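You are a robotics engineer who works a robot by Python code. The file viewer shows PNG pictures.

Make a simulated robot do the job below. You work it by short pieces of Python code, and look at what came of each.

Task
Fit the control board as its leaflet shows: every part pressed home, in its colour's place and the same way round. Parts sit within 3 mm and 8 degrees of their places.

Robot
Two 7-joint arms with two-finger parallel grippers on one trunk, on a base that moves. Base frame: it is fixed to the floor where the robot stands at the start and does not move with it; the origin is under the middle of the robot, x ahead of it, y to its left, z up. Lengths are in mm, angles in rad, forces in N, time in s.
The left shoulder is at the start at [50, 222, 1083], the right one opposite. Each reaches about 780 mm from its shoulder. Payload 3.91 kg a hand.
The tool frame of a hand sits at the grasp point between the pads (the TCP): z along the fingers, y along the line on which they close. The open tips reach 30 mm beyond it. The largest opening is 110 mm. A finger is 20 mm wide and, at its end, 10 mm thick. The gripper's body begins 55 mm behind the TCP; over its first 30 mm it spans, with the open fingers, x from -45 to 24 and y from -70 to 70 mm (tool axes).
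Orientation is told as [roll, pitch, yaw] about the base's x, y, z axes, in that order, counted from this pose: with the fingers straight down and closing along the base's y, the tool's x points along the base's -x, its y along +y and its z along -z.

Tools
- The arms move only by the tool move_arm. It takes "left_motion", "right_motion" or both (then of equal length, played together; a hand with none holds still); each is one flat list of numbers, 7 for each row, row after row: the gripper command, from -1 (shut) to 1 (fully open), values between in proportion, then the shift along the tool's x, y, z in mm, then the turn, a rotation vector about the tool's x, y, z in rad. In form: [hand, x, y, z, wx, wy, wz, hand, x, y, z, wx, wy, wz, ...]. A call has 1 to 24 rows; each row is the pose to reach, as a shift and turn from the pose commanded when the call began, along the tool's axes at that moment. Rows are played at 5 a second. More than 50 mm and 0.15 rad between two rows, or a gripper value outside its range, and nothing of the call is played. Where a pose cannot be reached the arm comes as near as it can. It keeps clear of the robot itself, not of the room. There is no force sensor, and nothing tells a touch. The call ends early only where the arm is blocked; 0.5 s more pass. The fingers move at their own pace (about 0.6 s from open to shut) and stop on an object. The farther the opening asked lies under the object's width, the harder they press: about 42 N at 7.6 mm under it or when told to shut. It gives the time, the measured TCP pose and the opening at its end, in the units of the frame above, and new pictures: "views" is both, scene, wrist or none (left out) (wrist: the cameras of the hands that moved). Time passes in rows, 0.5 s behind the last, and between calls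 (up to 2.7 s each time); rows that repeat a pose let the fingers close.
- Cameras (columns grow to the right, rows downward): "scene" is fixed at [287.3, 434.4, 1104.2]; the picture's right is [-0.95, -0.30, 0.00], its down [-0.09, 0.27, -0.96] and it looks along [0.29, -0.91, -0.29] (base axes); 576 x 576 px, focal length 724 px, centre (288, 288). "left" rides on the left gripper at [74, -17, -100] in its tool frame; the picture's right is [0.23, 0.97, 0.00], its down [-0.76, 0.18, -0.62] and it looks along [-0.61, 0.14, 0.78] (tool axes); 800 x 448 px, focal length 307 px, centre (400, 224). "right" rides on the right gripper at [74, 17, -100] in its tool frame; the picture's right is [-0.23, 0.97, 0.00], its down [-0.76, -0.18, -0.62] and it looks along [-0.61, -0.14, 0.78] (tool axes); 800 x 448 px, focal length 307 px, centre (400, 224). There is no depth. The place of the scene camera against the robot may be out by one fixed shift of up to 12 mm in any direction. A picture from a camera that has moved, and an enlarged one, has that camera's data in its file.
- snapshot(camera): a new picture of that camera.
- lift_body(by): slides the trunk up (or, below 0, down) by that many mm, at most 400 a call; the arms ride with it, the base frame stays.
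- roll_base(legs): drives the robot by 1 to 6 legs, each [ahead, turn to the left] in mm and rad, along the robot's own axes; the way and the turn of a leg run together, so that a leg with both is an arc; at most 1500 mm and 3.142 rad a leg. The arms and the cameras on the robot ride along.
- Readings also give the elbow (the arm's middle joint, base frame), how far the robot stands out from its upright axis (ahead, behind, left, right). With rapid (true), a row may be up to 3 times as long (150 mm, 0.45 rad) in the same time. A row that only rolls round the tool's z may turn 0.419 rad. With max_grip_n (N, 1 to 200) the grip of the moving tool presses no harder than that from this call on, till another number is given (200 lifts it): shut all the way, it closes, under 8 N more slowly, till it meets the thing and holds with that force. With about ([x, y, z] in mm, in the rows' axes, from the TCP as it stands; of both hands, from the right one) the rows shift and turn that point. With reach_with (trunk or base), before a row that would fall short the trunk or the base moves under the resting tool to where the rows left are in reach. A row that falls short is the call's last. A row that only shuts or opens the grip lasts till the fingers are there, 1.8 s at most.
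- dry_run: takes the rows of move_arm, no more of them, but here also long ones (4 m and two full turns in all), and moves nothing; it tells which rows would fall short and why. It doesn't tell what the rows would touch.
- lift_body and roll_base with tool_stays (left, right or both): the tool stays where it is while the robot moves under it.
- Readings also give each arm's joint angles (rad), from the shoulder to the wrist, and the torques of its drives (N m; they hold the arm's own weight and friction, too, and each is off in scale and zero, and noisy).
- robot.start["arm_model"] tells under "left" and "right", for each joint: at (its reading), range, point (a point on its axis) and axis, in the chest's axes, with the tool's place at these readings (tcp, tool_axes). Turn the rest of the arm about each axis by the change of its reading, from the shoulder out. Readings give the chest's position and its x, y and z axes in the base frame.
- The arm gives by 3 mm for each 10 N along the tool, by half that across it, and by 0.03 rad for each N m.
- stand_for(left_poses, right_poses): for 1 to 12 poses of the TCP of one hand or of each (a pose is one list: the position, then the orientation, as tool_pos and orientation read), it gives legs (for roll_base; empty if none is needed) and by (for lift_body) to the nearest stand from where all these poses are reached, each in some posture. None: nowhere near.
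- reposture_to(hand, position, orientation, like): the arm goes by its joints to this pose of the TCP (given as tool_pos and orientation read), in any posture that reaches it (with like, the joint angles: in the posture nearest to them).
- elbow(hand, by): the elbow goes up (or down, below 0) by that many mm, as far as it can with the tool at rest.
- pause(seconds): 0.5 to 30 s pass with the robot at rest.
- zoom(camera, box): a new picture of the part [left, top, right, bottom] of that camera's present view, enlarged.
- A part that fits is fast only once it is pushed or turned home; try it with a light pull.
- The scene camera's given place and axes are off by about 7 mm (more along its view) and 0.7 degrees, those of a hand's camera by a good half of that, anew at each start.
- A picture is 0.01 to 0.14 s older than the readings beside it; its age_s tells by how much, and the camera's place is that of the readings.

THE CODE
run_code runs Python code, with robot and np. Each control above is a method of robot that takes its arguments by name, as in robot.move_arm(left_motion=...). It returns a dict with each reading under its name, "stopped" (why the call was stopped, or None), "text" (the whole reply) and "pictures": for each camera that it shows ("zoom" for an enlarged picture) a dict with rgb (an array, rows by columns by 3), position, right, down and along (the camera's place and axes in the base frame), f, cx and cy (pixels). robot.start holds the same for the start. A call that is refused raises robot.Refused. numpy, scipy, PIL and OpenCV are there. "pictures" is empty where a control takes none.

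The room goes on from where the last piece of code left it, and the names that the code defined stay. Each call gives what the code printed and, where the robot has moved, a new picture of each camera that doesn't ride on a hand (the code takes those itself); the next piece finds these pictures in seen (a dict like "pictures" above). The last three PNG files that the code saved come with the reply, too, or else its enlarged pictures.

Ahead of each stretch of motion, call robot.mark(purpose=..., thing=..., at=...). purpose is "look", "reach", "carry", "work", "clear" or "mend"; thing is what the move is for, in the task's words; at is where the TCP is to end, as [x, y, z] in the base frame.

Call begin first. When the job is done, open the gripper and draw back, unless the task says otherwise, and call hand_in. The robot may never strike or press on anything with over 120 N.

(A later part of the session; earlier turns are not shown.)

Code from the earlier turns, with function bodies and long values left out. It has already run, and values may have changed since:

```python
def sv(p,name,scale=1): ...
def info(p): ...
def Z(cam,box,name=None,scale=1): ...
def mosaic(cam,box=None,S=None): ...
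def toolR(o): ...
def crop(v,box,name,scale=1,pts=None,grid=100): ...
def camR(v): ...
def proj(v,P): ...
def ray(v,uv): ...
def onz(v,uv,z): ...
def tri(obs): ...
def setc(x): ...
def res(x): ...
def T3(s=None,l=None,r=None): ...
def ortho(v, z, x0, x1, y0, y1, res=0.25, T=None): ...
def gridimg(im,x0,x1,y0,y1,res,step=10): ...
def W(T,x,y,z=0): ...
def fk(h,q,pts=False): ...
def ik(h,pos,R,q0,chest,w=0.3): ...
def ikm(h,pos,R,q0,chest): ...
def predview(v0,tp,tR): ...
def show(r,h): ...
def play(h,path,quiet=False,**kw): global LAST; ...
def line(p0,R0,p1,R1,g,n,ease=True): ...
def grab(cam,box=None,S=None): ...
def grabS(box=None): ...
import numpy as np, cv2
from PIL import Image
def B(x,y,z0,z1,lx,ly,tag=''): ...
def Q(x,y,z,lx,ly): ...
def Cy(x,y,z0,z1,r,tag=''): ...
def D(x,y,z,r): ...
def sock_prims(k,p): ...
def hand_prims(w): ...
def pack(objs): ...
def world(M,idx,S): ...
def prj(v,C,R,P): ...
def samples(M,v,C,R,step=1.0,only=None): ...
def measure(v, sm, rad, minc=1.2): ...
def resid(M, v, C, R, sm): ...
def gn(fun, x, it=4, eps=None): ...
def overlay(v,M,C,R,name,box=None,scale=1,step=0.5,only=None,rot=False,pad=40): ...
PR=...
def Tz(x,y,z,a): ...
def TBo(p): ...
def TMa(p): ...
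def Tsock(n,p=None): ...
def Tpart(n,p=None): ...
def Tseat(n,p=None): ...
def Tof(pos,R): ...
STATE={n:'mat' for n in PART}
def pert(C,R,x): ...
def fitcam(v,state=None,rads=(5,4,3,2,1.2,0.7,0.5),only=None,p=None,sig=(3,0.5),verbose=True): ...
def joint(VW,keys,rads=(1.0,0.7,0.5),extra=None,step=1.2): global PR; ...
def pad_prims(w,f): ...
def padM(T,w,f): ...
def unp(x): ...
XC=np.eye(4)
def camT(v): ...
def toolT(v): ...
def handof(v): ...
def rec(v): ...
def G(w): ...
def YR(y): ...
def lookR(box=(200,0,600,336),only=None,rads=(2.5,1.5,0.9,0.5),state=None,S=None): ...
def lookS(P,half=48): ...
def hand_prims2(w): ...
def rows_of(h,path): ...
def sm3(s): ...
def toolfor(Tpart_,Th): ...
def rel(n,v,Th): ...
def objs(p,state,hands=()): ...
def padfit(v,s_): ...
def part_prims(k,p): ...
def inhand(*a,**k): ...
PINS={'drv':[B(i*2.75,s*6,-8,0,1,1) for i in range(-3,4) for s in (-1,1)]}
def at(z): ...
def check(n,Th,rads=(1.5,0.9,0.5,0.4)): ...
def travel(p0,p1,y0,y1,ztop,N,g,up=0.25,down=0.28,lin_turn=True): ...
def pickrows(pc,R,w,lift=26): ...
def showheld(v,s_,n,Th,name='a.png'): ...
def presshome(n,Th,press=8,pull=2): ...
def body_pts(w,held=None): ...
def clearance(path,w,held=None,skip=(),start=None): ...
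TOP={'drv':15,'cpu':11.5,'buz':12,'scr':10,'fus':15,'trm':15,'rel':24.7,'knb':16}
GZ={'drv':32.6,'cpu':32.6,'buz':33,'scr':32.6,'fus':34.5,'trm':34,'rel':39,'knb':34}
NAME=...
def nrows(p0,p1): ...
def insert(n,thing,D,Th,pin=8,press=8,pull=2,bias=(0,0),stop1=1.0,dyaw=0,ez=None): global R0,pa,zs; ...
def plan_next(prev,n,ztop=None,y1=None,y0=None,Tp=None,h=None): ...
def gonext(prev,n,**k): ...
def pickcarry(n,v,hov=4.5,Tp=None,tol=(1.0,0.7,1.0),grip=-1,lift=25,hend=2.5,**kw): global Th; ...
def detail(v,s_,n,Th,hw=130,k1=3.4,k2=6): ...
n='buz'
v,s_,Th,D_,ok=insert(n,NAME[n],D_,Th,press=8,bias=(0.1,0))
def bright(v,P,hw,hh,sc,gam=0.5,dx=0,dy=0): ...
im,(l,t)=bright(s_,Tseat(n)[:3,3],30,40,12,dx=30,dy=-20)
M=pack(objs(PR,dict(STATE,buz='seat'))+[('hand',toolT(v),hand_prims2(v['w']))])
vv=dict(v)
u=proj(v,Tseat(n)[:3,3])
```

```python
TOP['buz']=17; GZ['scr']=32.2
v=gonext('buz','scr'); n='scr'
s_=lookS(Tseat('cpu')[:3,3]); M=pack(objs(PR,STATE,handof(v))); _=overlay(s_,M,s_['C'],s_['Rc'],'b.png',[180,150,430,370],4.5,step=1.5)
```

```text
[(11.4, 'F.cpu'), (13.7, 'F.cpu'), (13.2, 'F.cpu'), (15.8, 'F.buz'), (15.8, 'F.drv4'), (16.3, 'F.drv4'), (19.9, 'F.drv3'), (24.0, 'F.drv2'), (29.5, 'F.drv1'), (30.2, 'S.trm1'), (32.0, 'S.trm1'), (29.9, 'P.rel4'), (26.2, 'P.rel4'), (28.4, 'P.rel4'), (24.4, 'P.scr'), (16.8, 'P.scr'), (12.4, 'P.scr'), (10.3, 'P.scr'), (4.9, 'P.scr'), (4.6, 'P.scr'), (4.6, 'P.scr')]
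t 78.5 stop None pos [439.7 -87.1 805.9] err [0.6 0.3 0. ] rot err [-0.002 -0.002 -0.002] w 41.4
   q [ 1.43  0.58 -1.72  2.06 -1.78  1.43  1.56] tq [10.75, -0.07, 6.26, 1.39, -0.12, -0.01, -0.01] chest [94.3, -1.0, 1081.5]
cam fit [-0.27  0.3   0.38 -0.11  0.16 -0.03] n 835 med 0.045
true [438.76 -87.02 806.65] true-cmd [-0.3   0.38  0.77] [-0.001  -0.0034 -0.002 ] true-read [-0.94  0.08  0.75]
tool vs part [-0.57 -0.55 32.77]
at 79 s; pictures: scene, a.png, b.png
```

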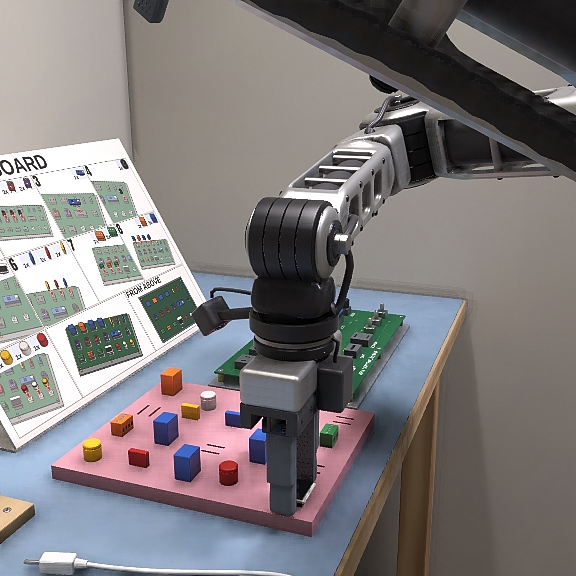

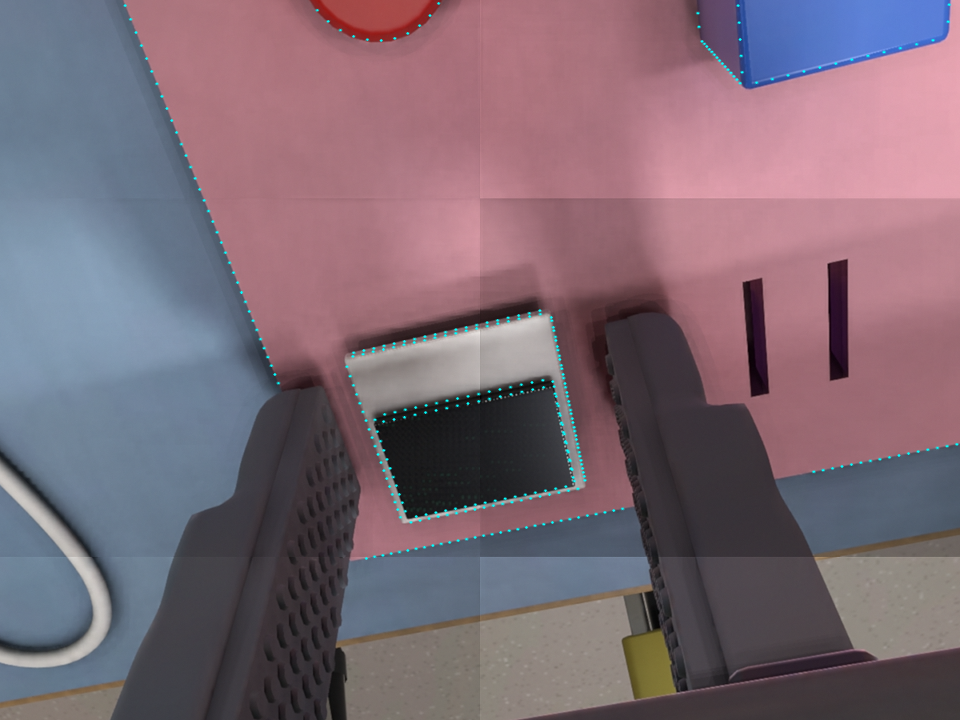

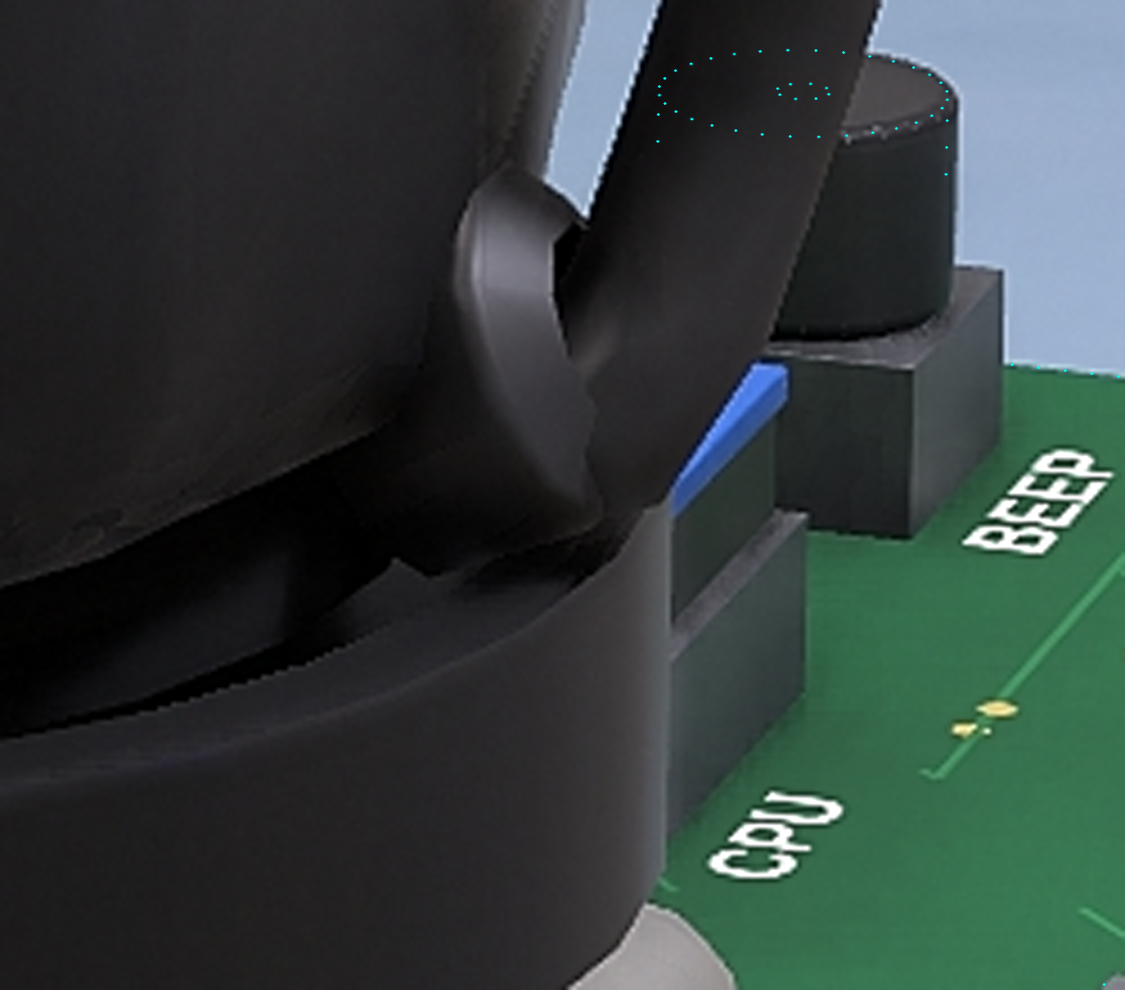

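```python
v,s_,Th,D_=pickcarry(n,v,hend=5)
detail(v,s_,n,Th,hw=170)
```

```text
[(32.0, 'P.rel4'), (27.1, 'P.rel4'), (27.0, 'P.rel4'), (27.2, 'P.rel4'), (28.8, 'P.trm3'), (28.8, 'P.trm3'), (29.0, 'S.trm1'), (27.6, 'S.trm1'), (27.6, 'S.trm1'), (27.0, 'S.trm3'), (22.9, 'S.trm3'), (17.0, 'S.scr'), (11.6, 'S.scr'), (9.3, 'S.scr'), (4.3, 'S.scr')]
t 82.9 stop None pos [ 455.1 -444.2  836. ] err [-0.3 -1.1  1.1] rot err [-0.004 -0.002 -0.   ] w 28.7
   q [ 1.48  1.51 -1.66  1.84 -1.63  1.4   0.39] tq [6.38, 1.86, 6.76, 0.67, -0.11, -0.07, -0.02] chest [94.2, 1.0, 1083.3]
cam fit [ 0.64  0.68 -0.68 -0.17 -0.35  0.02] n 1905 med 0.064
true [ 455.18 -443.57  836.  ] true-cmd [-0.17 -0.44  1.12] [-0.0024  0.0017 -0.0004] true-read [ 0.08  0.63 -0.  ]
in hand [ 0.2   0.29  0.65  0.11 -0.95  0.25] sd [0.02 0.03 0.02 0.22 0.2  0.14] n [623, 388] med 0.075
part vs seat (board axes): xyz [-0.66 -0.77 14.07] rot deg [-0.08 -0.45  0.26]
Th [ 0.77 -0.04 32.12]
tips [-0.6  -0.78  6.07  1.  ]
at 83 s; pictures: scene, a.png, b.png
```

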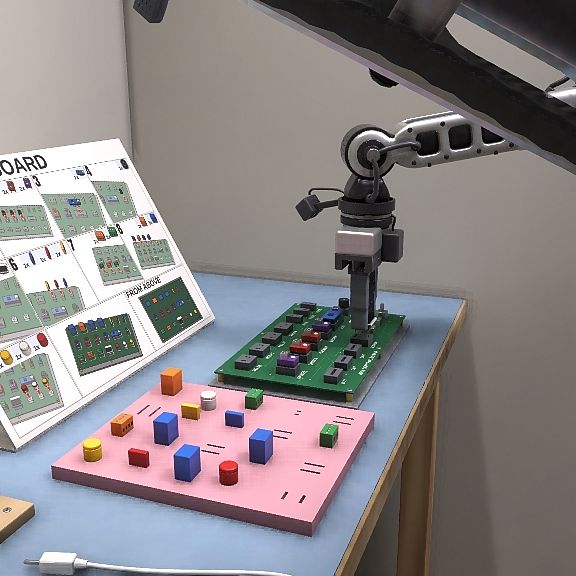

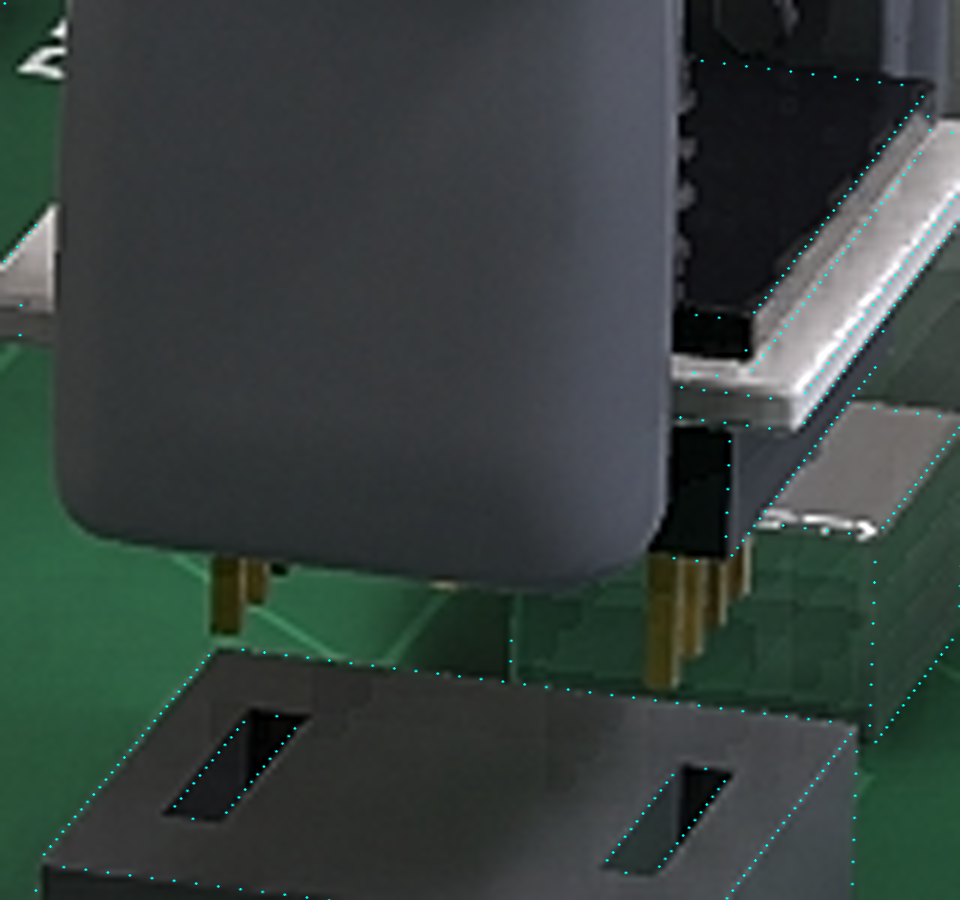

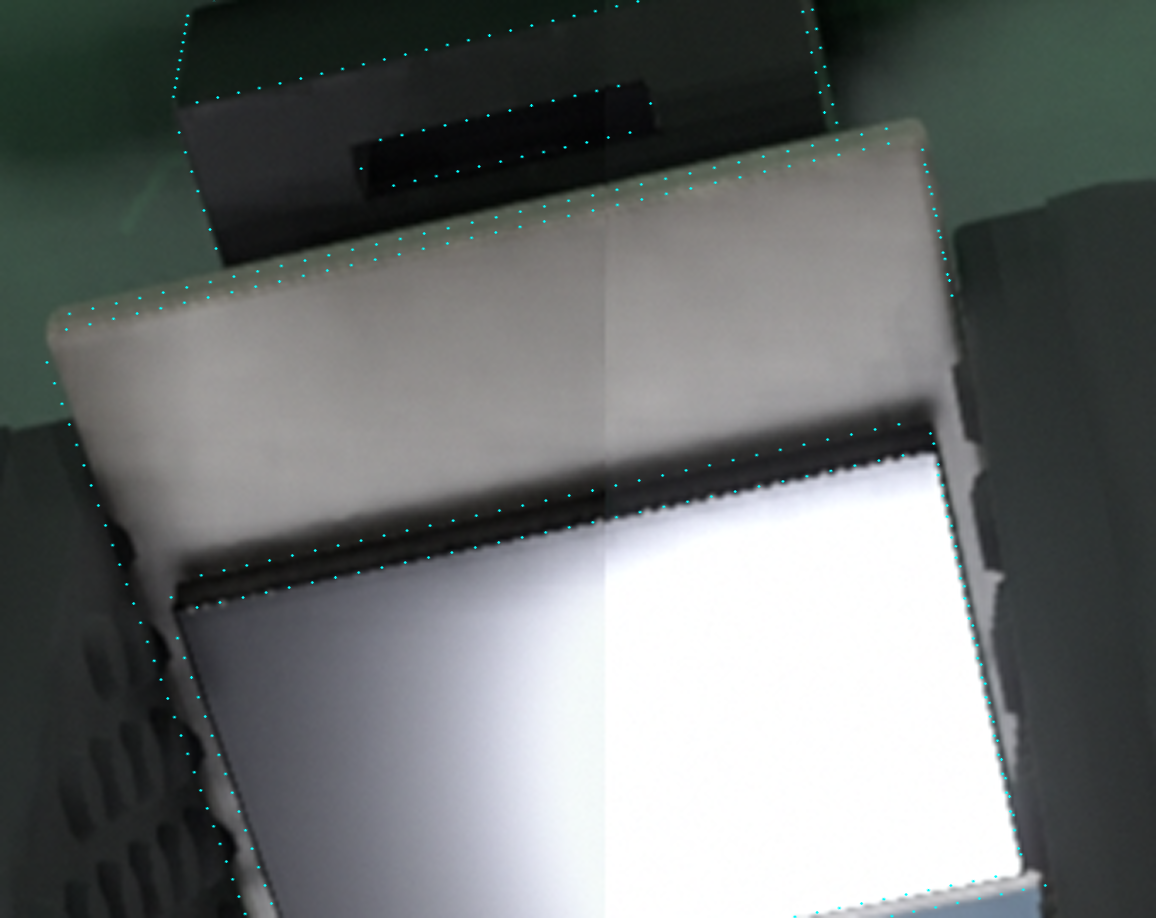

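```python
PINS['scr']=[B(s*8,i*3.13,-8,0,1,1) for i in (-1.5,-.5,.5,1.5) for s in (-1,1)]
Th=inhand(v,n,Th,s_,rads=(0.5,0.4,0.35),sig=(1,0.5,1.5,0.7,2.5,0.7)); D_=rel(n,v,Th); tip=D_@np.array([0,0,-8,1]); print('tips',tip.round(2))
assert abs(tip[0]+0.5)<0.25 and abs(tip[1]+0.75)<0.25
v,s_,Th,D_,ok=insert(n,NAME[n],D_,Th,press=8); print(ok)
```

```text
in hand [-0.01  0.01 -0.01  0.11  0.06 -0.01] sd [0.02 0.03 0.02 0.22 0.15 0.14] n [623, 477] med 0.078
part vs seat (board axes): xyz [-0.67 -0.76 14.06] rot deg [-0.02 -0.42  0.25]
tips [-0.61 -0.76  6.06  1.  ]
cam fit [ 1.05  1.01  0.19 -0.08 -0.53 -0.06] n 1882 med 0.062
true [ 456.26 -442.76  826.73] true-cmd [ 0.24 -0.36  4.49] [-0.0032  0.0045 -0.0017] true-read [0.16 0.44 1.03]
in hand [-0.23 -0.01 -0.21  0.16  0.53 -0.38] sd [0.02 0.03 0.02 0.22 0.18 0.14] n [622, 391] med 0.065
part vs seat (board axes): xyz [0.04 0.06 4.57] rot deg [ 0.02  0.05 -0.03]
Th [ 0.53 -0.04 32.34]
t 85.3 stop None pos [ 456.5 -442.2  821.6] err [ 0.5  0.2 -1.6] rot err [-0.004  0.001 -0.003] w 28.7
   q [ 1.44  1.5  -1.67  1.83 -1.64  1.36  0.4 ] tq [8.3, 1.63, 8.15, 0.63, -0.05, -0.31, -0.12] chest [95.5, -0.0, 1081.8]
cam fit [ 0.4   0.07 -0.19 -0.11 -0.36 -0.16] n 1788 med 0.06
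true [ 456.23 -442.46  822.35] true-cmd [ 0.21 -0.05 -0.89] [-0.0029  0.0048 -0.0017] true-read [-0.27 -0.26  0.75]
in hand [-0.06 -0.   -0.1  -0.28  0.08  0.1 ] sd [0.02 0.03 0.02 0.21 0.19 0.14] n [620, 383] med 0.054
part vs seat (board axes): xyz [-0.08  0.37  0.1 ] rot deg [-0.12  0.11  0.02]
Th [ 0.47 -0.04 32.44]
True
at 85 s; pictures: scene, a.png
```

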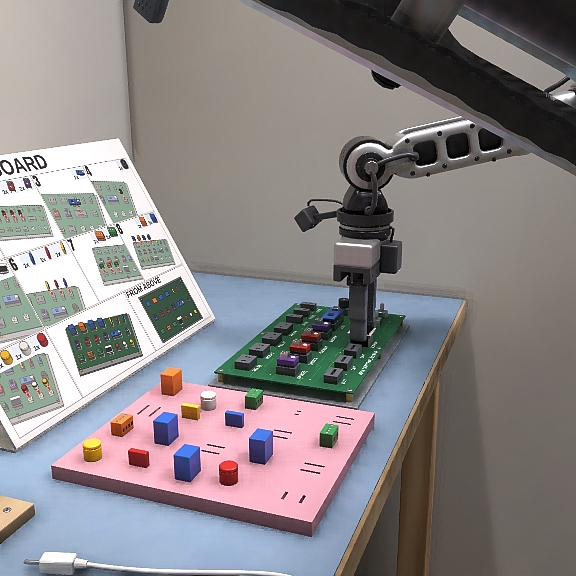

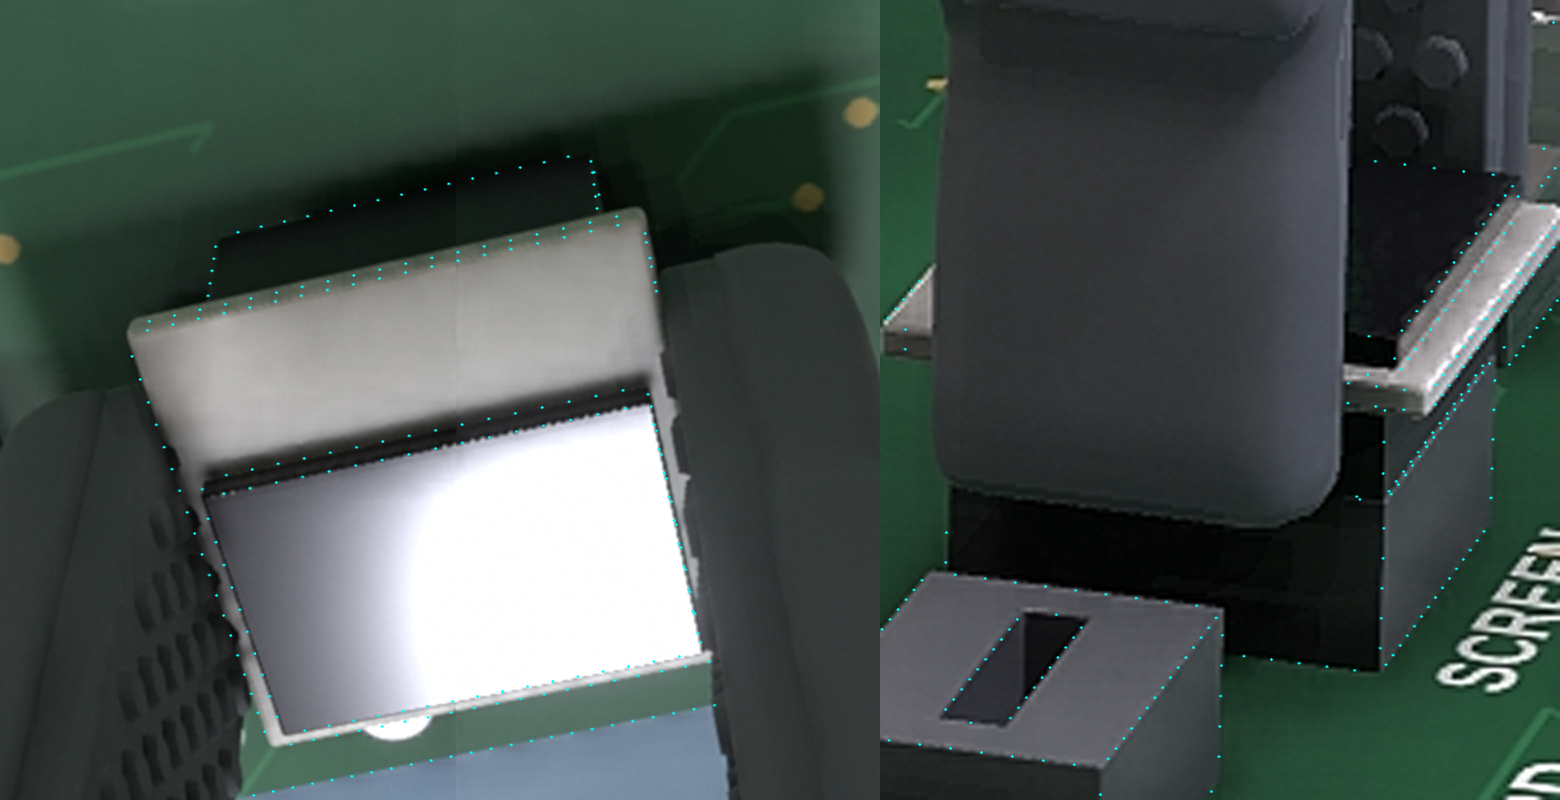

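```python
TOP['scr']=17; EM=np.array([0.2,0.8,0.5])
PINS['fus']=[B(s*4.72,0,-8,0,4.7,1) for s in (-1,1)]
v=gonext('scr','fus3'); n='fus3'
```

```text
[(9.2, 'S.knb1'), (16.0, 'S.knb1'), (18.2, 'F.scr'), (22.0, 'F.scr'), (24.2, 'F.drv2'), (18.6, 'F.drv1'), (18.1, 'F.drv1'), (32.1, 'P.trm1'), (23.9, 'P.fus3'), (12.0, 'P.fus3'), (6.9, 'P.fus3'), (4.4, 'P.fus3'), (4.4, 'P.fus3'), (4.4, 'P.fus3')]
t 89.2 stop None pos [ 534.5 -192.4  808.2] err [0.6 0.1 0.3] rot err [-0.002 -0.001 -0.003] w 15.6
   q [ 1.48  0.79 -1.72  1.78 -1.68  1.38  1.06] tq [11.59, 1.07, 6.72, 0.58, -0.09, -0.02, -0.1] chest [93.9, -0.5, 1079.9]
cam fit [ 0.07  0.3   0.2  -0.03 -0.14 -0.18] n 1147 med 0.074
true [ 533.83 -192.37  808.95] true-cmd [-0.03  0.1   1.07] [-0.0018  0.0005 -0.0015] true-read [-0.67  0.03  0.75]
tool vs part [-0.2  -0.71 35.07]
at 89 s; pictures: scene, a.png
```

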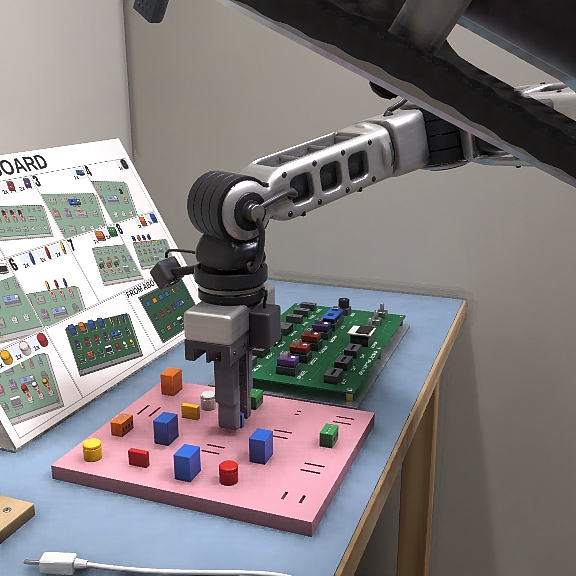

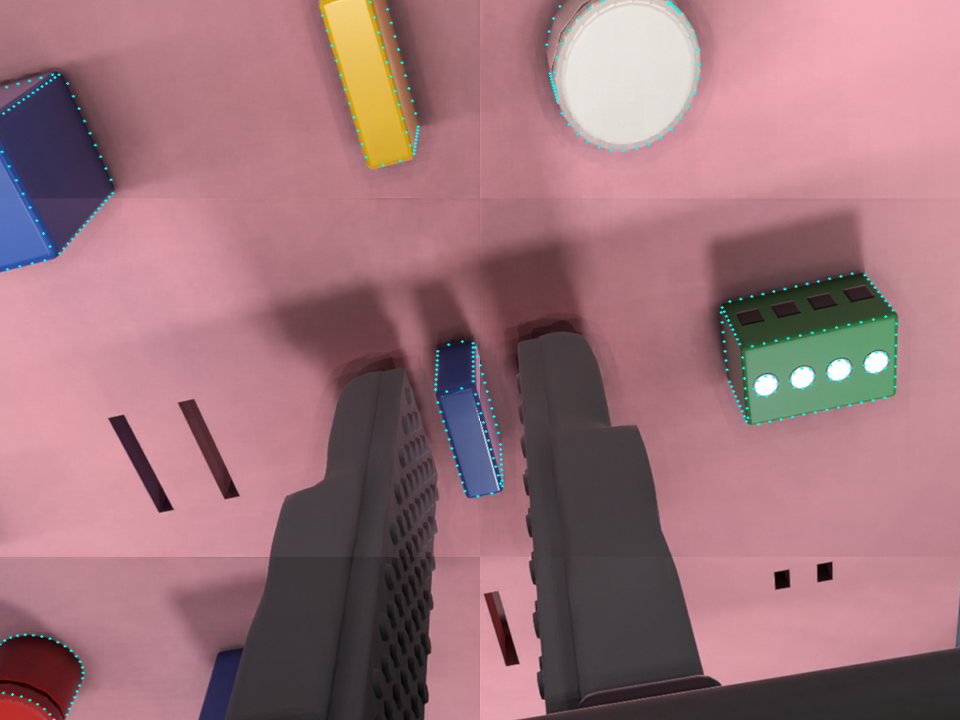

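```python
EB=np.array([1.4,0.5,0.2])
v,s_,Th,D_=pickcarry(n,v,hend=5)
detail(v,s_,n,Th,hw=100)
```

```text
[(29.8, 'P.trm1'), (24.0, 'P.trm1'), (22.6, 'P.trm1'), (26.7, 'P.trm1'), (15.8, 'F.drv1'), (14.7, 'F.drv1'), (17.7, 'F.drv2'), (21.5, 'F.drv3'), (25.6, 'F.drv4'), (27.0, 'S.fus1'), (22.9, 'S.fus2'), (17.0, 'S.fus3'), (11.6, 'S.fus3'), (9.3, 'S.fus3'), (4.3, 'S.fus3')]
t 93.7 stop None pos [ 561.  -558.1  837.1] err [ 1.8 -1.3 -0.1] rot err [-0.004 -0.003 -0.001] w 4.3
   q [ 1.48  1.15 -1.65  0.96 -1.51  1.41 -0.13] tq [10.29, 1.83, 5.67, 0.09, -0.09, -0.06, -0.01] chest [94.6, -0.3, 1085.8]
cam fit [-0.21  0.92 -0.3  -0.37 -0.13 -0.08] n 1515 med 0.079
true [ 560.7  -556.86  837.67] true-cmd [ 1.51 -0.04  0.49] [-0.0005 -0.0015 -0.0005] true-read [-0.3   1.24  0.57]
in hand [ 0.48  0.08  0.51  0.09 -1.86  0.58] sd [0.04 0.05 0.04 0.39 0.4  0.44] n [122, 191] med 0.106
part vs seat (board axes): xyz [ 0.68 -0.46 13.3 ] rot deg [ 0.03 -1.15  0.7 ]
Th [ 0.67  0.16 34.56]
tips [ 0.84 -0.45  5.3   1.  ]
at 94 s; pictures: scene, a.png, b.png
```

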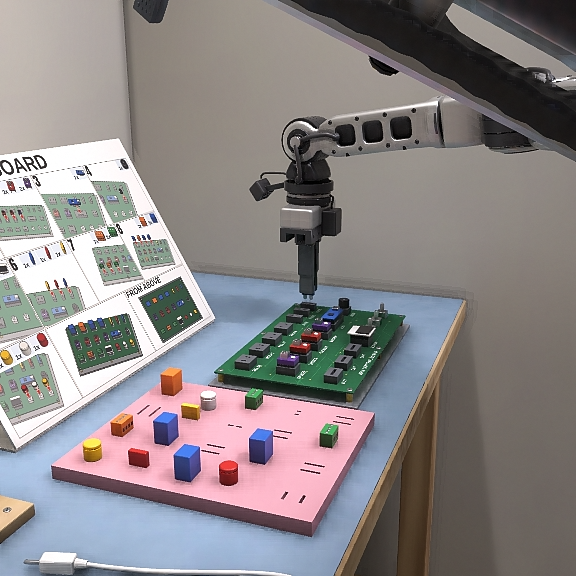

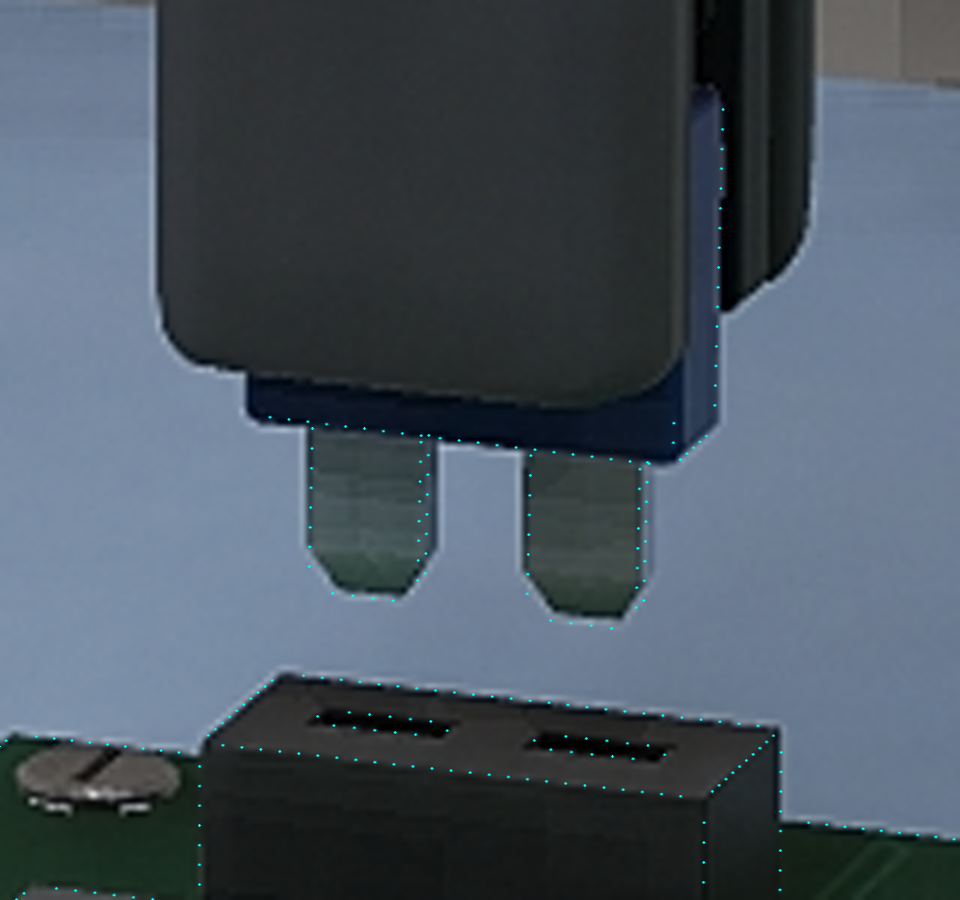

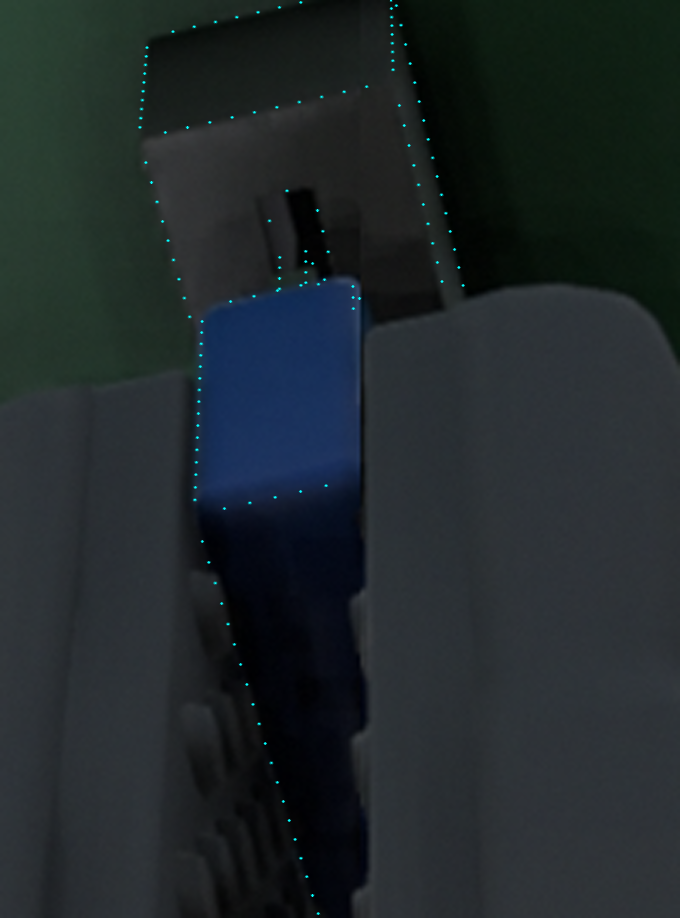

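```python
v,s_,Th,D_,ok=insert(n,NAME[n],D_,Th,press=8); print(ok)
```

```text
cam fit [-0.98  0.18 -0.12 -0.57  0.69  0.38] n 1360 med 0.118
true [ 558.74 -556.16  828.29] true-cmd [0.31 0.18 3.62] [-0.0017 -0.0135 -0.0071] true-read [-0.76  0.84 -0.41]
in hand [ 0.31 -0.12  0.49  0.1   2.37 -0.45] sd [0.05 0.06 0.04 0.46 0.53 0.41] n [133, 108] med 0.07
part vs seat (board axes): xyz [-0.61  0.    4.43] rot deg [ 0.05 -0.48  0.07]
Th [ 0.98  0.28 34.07]
t 96.2 stop None pos [ 560.5 -556.4  825.3] err [ 2.1 -0.1 -0.4] rot err [-0.003 -0.005 -0.001] w 4.3
   q [ 1.45  1.15 -1.65  0.97 -1.51  1.38 -0.12] tq [10.46, 2.21, 5.52, 0.56, 0.22, 0.68, -0.03] chest [94.9, -0.4, 1085.5]
cam fit [-2.04  0.17 -1.16 -0.36  0.69  0.45] n 1208 med 0.104
true [ 558.83 -555.99  823.72] true-cmd [ 0.4   0.34 -1.96] [ 0.0003 -0.0117 -0.0058] true-read [-1.67  0.41 -1.58]
in hand [ 0.14 -0.03  0.47  0.13 -2.5   0.11] sd [0.09 0.07 0.09 0.51 0.76 0.42] n [130, 13] med 0.052
part vs seat (board axes): xyz [-0.46  0.2   0.32] rot deg [ 0.24 -1.81  0.2 ]
Th [ 1.12  0.31 33.6 ]
True
at 96 s; pictures: scene, a.png
```

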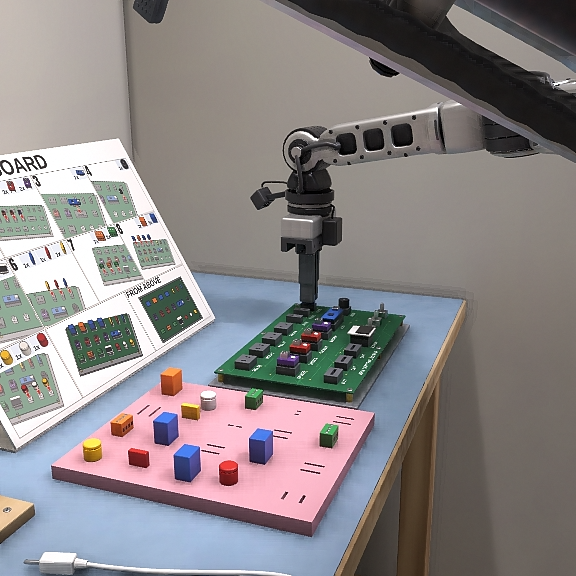

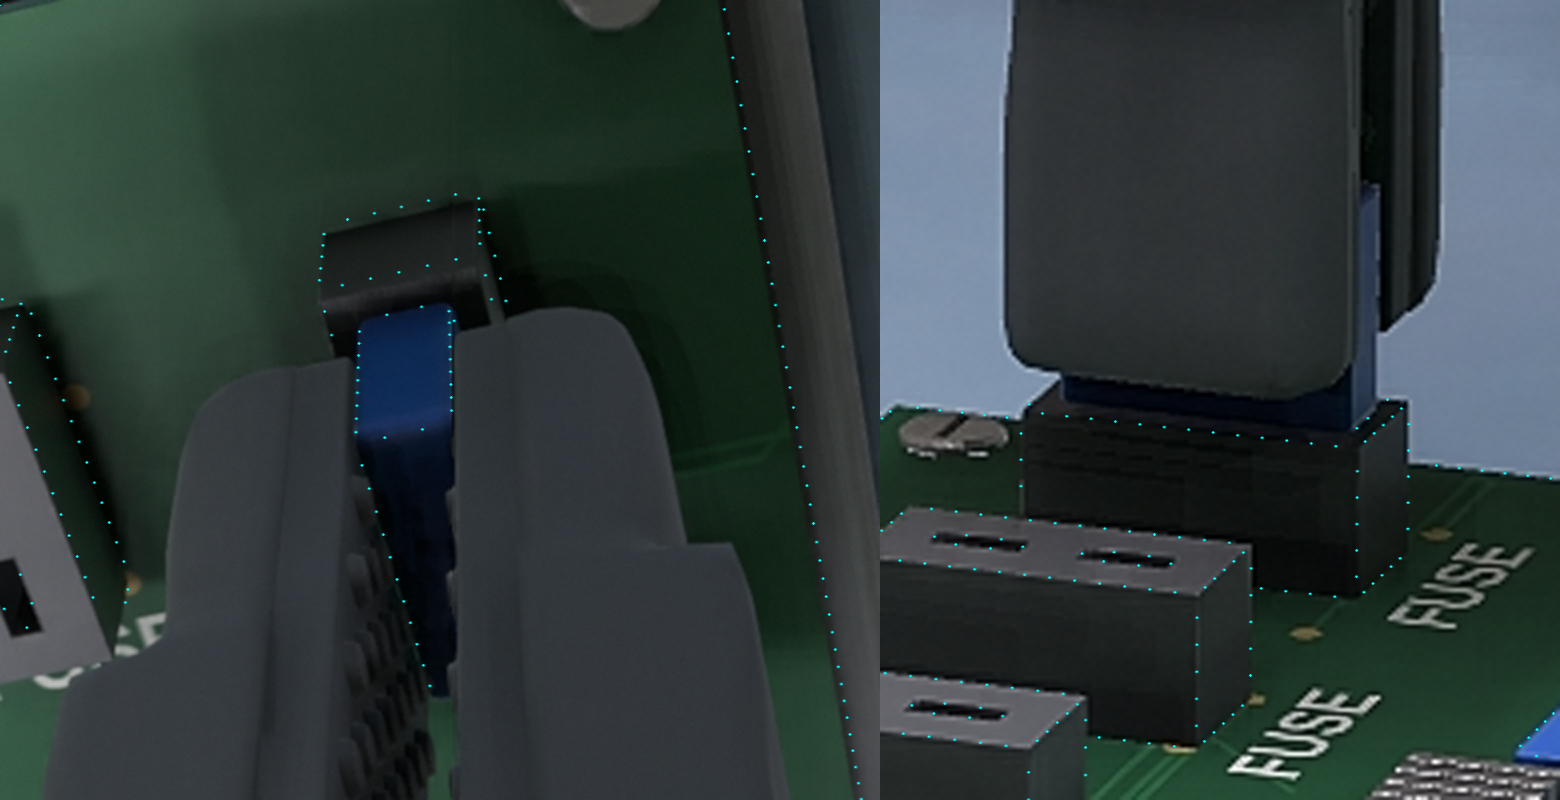

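```python
def score(v,only):
    M=pack(objs(PR,v['state'],handof(v))); s0=samples(M,v,v['C'],v['Rc'],1.0,only); sm=measure(v,s0,0.5)
    r=resid(M,v,v['C'],v['Rc'],sm); return float(np.sum(sm['w']*np.exp(-r*r/(2*0.12**2)))/len(s0['I']))
def fitR(v):
    Tc=Tof(0.5*(v['tp']+v['position']-v['tR']@np.array([74,17,-100.]))+[0,0.6,0.2],v['tR'])@XC
    nb=lambda a:a!='board'; best=None
    for d in ([0,0,0],[1,0,0],[-1,0,0]):
        v['C']=Tc[:3,3]+d; v['Rc']=Tc[:3,:3].T.copy()
        fitcam(v,rads=(2.0,1.2),only=nb,sig=(1.5,0.01),verbose=False); fitcam(v,rads=(0.8,0.5,0.4),only=nb,sig=(1.5,0.05),verbose=False)
        sc=score(v,nb)
        if best is None or sc>best[0]+0.005: best=(sc,v['C'].copy(),v['Rc'].copy())
    v['C'],v['Rc']=best[1:]; print('cam score',round(best[0],2),end=' '); v['err']=rec(v)
def lookR(box=(200,0,600,336),state=None,S=None):
    v=grab('right',list(box),S); v['state']=dict(state or STATE); fitR(v); return v
fitR(v)
Th=inhand(v,n,Tof([0.7,0.2,34.5],np.diag([1.,-1,-1])),s_,rads=(1,0.6,0.4),sig=(1,0.3,1.5,0.7,1.5,0.7)); D_=rel(n,v,Th); showheld(v,s_,n,Th)
```

```text
cam score 0.73 true [ 560.22 -556.33  824.9 ] true-cmd [ 1.8   0.   -0.77] [-0.0053 -0.0056 -0.0007] true-read [-0.28  0.07 -0.4 ]
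in hand [-0.74  0.15 -0.51  0.49 -0.13  1.07] sd [0.06 0.08 0.04 0.57 0.48 0.46] n [96, 97] med 0.048
part vs seat (board axes): xyz [-0.39  0.    0.09] rot deg [-0.01 -0.41  0.58]
at 96 s; pictures: a.png
```

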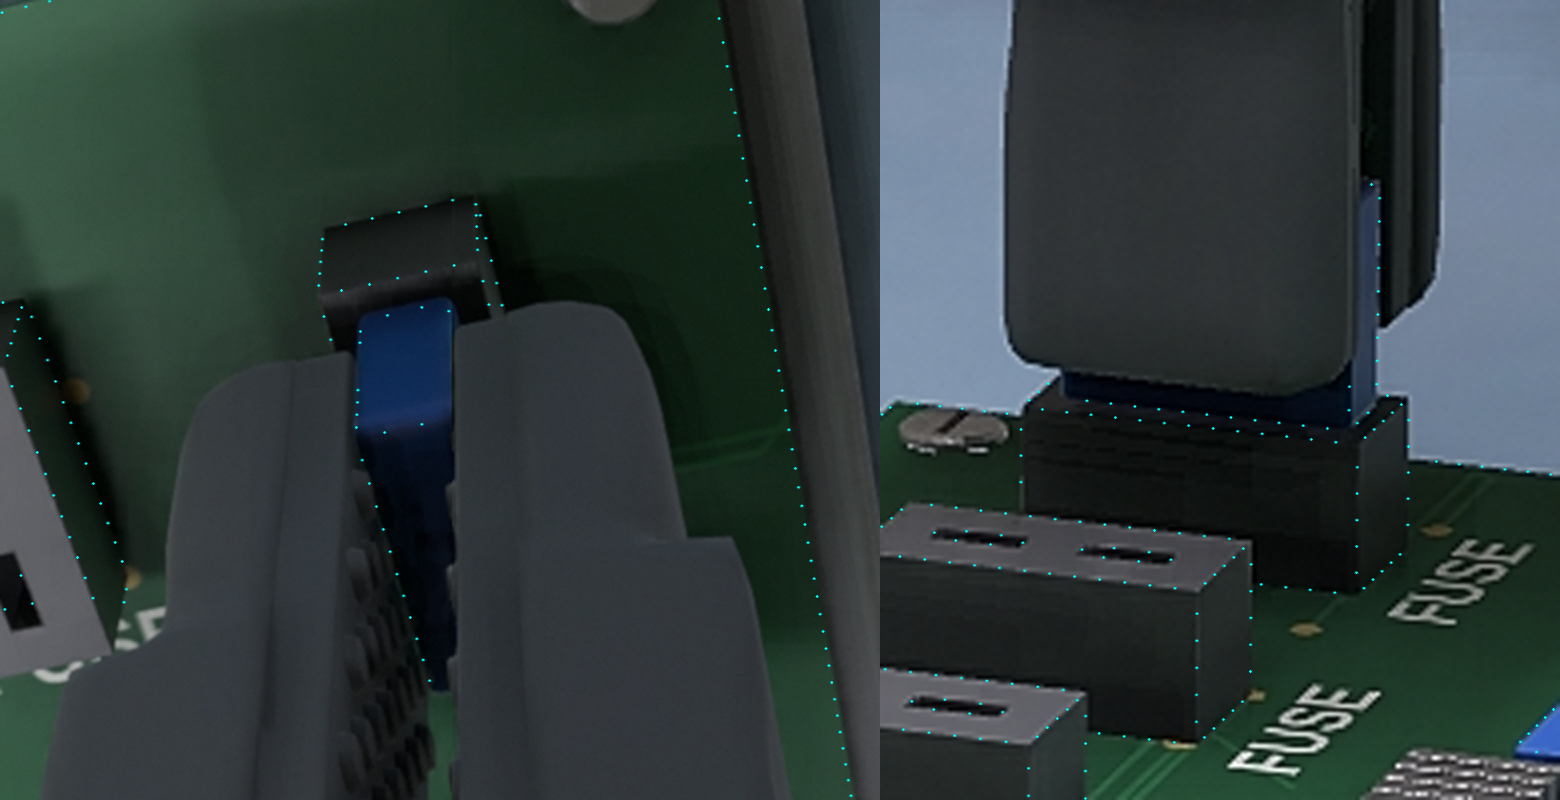

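```python
EM=np.array([0.2,0.6,0.5])
v=gonext('fus3','fus2',ztop=852); n='fus2'
```

```text
[(14.5, 'S.fus2'), (21.3, 'S.fus2'), (10.3, 'F.fus3'), (14.9, 'F.fus3'), (31.2, 'S.fus1'), (32.2, 'S.rel4'), (32.2, 'S.rel3'), (32.2, 'S.rel3'), (32.2, 'S.rel2'), (32.2, 'S.rel1'), (33.0, 'P.knb2'), (33.0, 'P.knb2'), (22.9, 'P.rel3'), (18.6, 'P.rel3'), (11.7, 'P.rel3'), (10.9, 'P.rel3'), (9.1, 'P.fus2'), (7.0, 'P.fus2'), (4.6, 'P.fus2'), (4.6, 'P.fus2'), (4.6, 'P.fus2')]
t 101.5 stop None pos [588.  -95.8 808.1] err [-1.1 -0.8  0.2] rot err [ 0.004 -0.003 -0.003] w 15.4
   q [ 1.47  0.42 -1.7   1.43 -1.64  1.39  1.08] tq [13.97, 0.76, 6.68, 0.73, -0.12, -0.09, -0.03] chest [93.6, 1.2, 1078.6]
cam score 0.69 true [587.5  -94.29 807.84] true-cmd [-1.63  0.76 -0.04] [ 0.0042 -0.004  -0.0014] true-read [-0.5   1.51 -0.26]
tool vs part [-1.84  0.07 33.96]
at 102 s; pictures: scene, a.png
```

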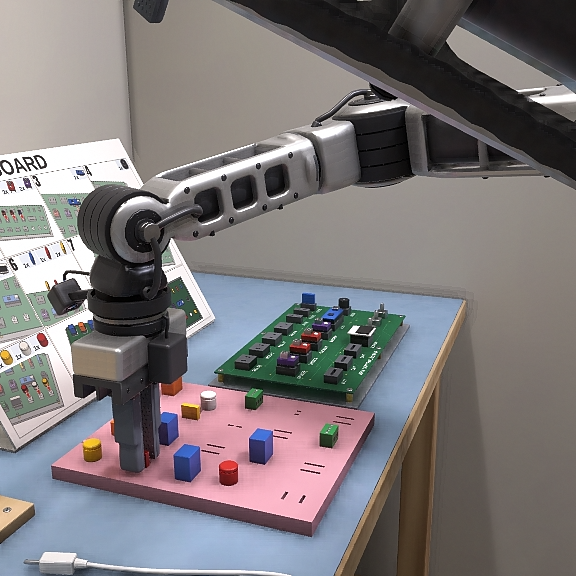

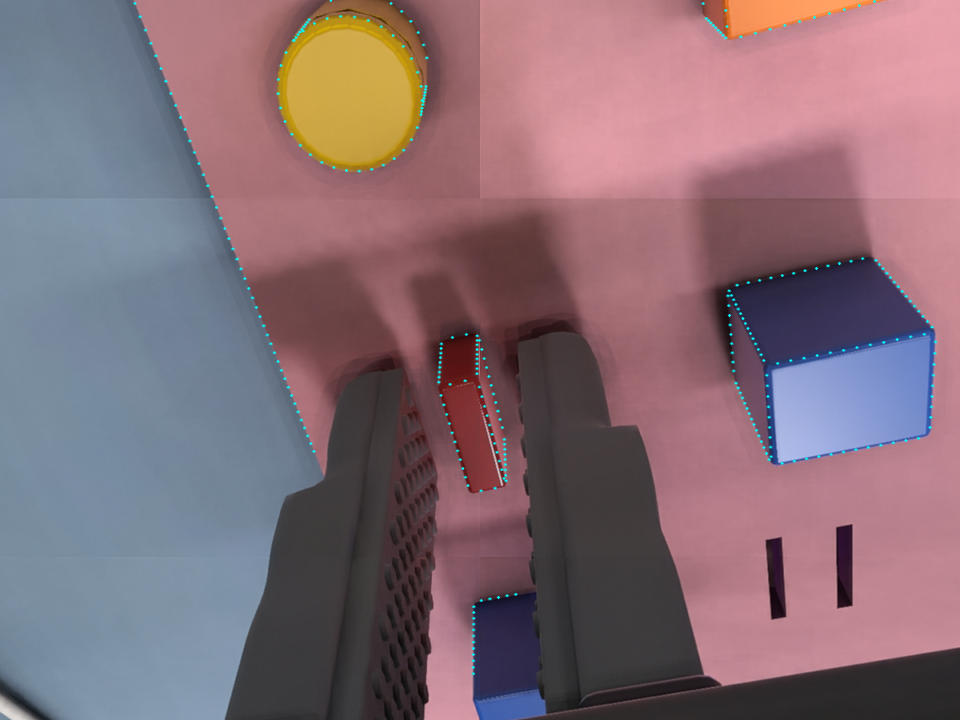

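```python
EB=np.array([1.3,0.2,0.3])
v,s_,Th,D_=pickcarry(n,v,hend=5,lift=32)
```

```text
corrected [ 1.83 -0.16  0.54]
[(27.9, 'P.rel3'), (20.4, 'P.rel3'), (14.3, 'P.rel3'), (16.1, 'P.rel3'), (23.1, 'P.rel3'), (29.0, 'P.knb2'), (30.0, 'P.knb2'), (28.2, 'S.rel1'), (28.2, 'S.rel1'), (28.2, 'S.rel2'), (28.2, 'S.rel3'), (27.8, 'S.rel4'), (24.9, 'S.fus1'), (20.6, 'S.fus1'), (15.0, 'S.fus2'), (10.9, 'S.fus2'), (9.2, 'S.fus2'), (4.2, 'S.fus2')]
t 106.7 stop None pos [ 561.4 -526.4  835.6] err [ 0.3  0.2 -0.9] rot err [-0.003 -0.001 -0.   ] w 4.6
   q [ 1.47  1.17 -1.63  1.1  -1.54  1.42 -0.01] tq [10.35, 1.15, 6.09, 0.04, -0.02, -0.07, -0.07] chest [94.3, -0.7, 1084.2]
cam score 0.69 true [ 562.15 -525.77  836.54] true-cmd [1.07 0.79 0.04] [-0.0038  0.0008  0.001 ] true-read [0.75 0.63 0.94]
in hand [ 0.31 -0.04  1.33 -0.2   0.55  1.25] sd [0.04 0.06 0.07 0.47 0.4  0.51] n [105, 145] med 0.149
part vs seat (board axes): xyz [ 0.03  0.41 13.56] rot deg [-0.33  0.35  1.04]
Th [ 0.31  0.29 33.17]
tips [-0.02  0.36  5.57  1.  ]
at 107 s; pictures: scene, a.png
```

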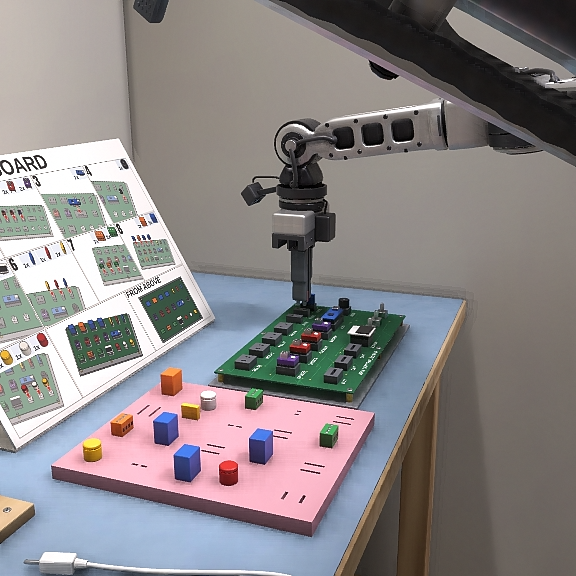

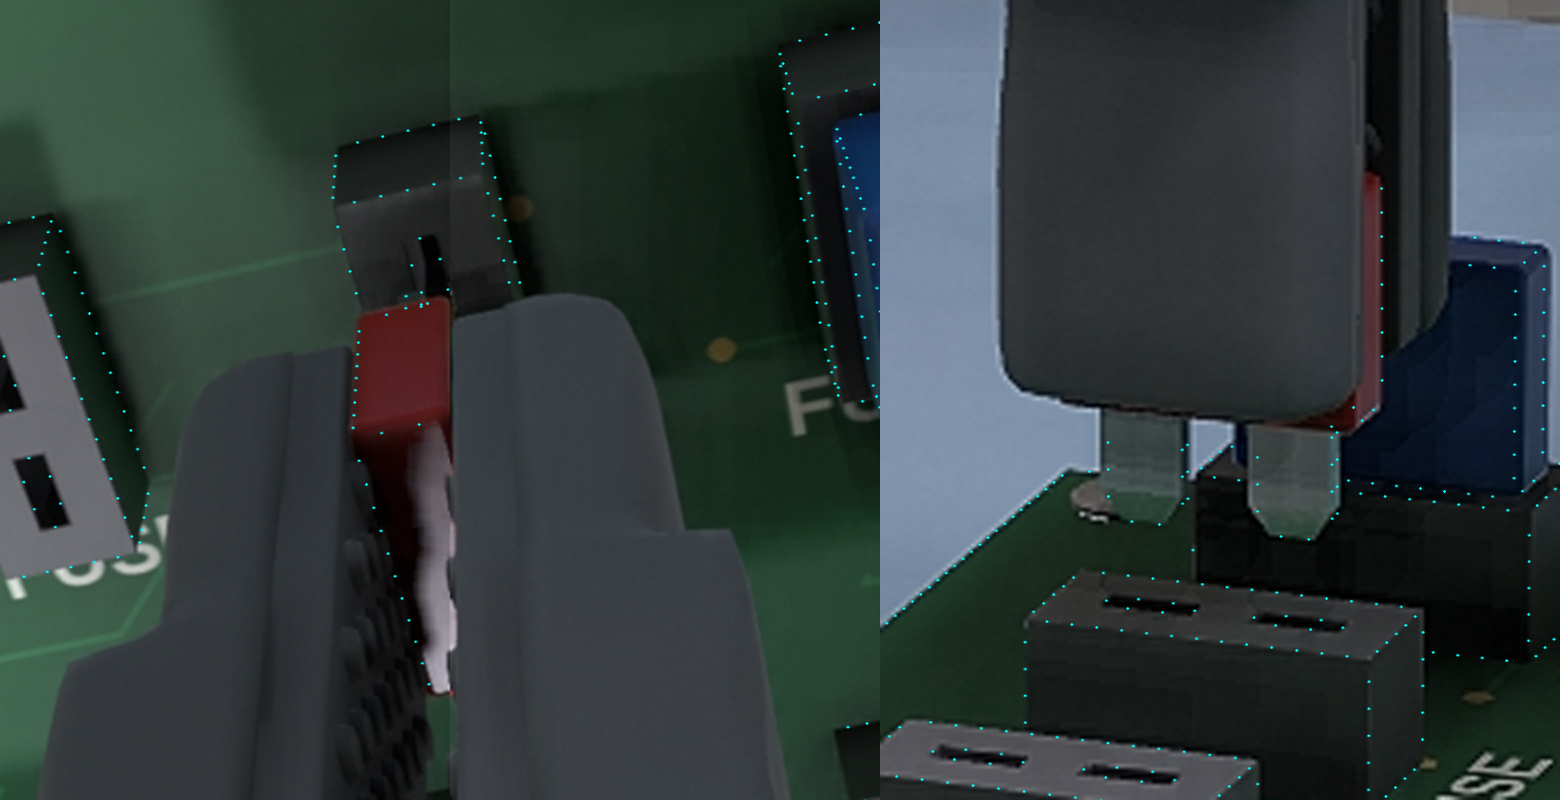

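```python
v,s_,Th,D_,ok=insert(n,NAME[n],D_,Th,press=8); print(ok)
```

```text
cam score 0.7 true [ 562.36 -526.41  828.05] true-cmd [1.3  0.52 4.77] [-0.0048 -0.0008  0.0006] true-read [ 0.66  1.19 -1.15]
in hand [-0.22  0.17 -0.37  0.65  1.07  1.13] sd [0.05 0.08 0.1  0.55 0.57 0.47] n [92, 86] med 0.075
part vs seat (board axes): xyz [ 0.11 -0.09  4.71] rot deg [-0.02  0.87  1.67]
Th [ 0.09  0.13 33.54]
t 109.3 stop None pos [ 561.3 -526.6  822.9] err [ 0.2  0.3 -1.4] rot err [-0.005  0.001 -0.   ] w 4.6
   q [ 1.44  1.16 -1.63  1.09 -1.54  1.39 -0.01] tq [11.33, 2.32, 6.58, 0.19, 0.01, 0.17, -0.07] chest [93.9, 0.2, 1084.6]
cam score 0.69 true [ 562.5  -526.42  823.46] true-cmd [ 1.44  0.51 -0.82] [-0.0048  0.0018  0.0019] true-read [1.2  0.18 0.56]
in hand [ 0.19 -0.02 -0.04  0.24 -1.66  0.25] sd [0.07 0.07 0.1  0.55 0.69 0.46] n [96, 52] med 0.064
part vs seat (board axes): xyz [ 0.35 -0.11  0.07] rot deg [0.13 0.07 1.88]
Th [ 0.28  0.14 33.58]
True
at 109 s; pictures: scene, a.png
```

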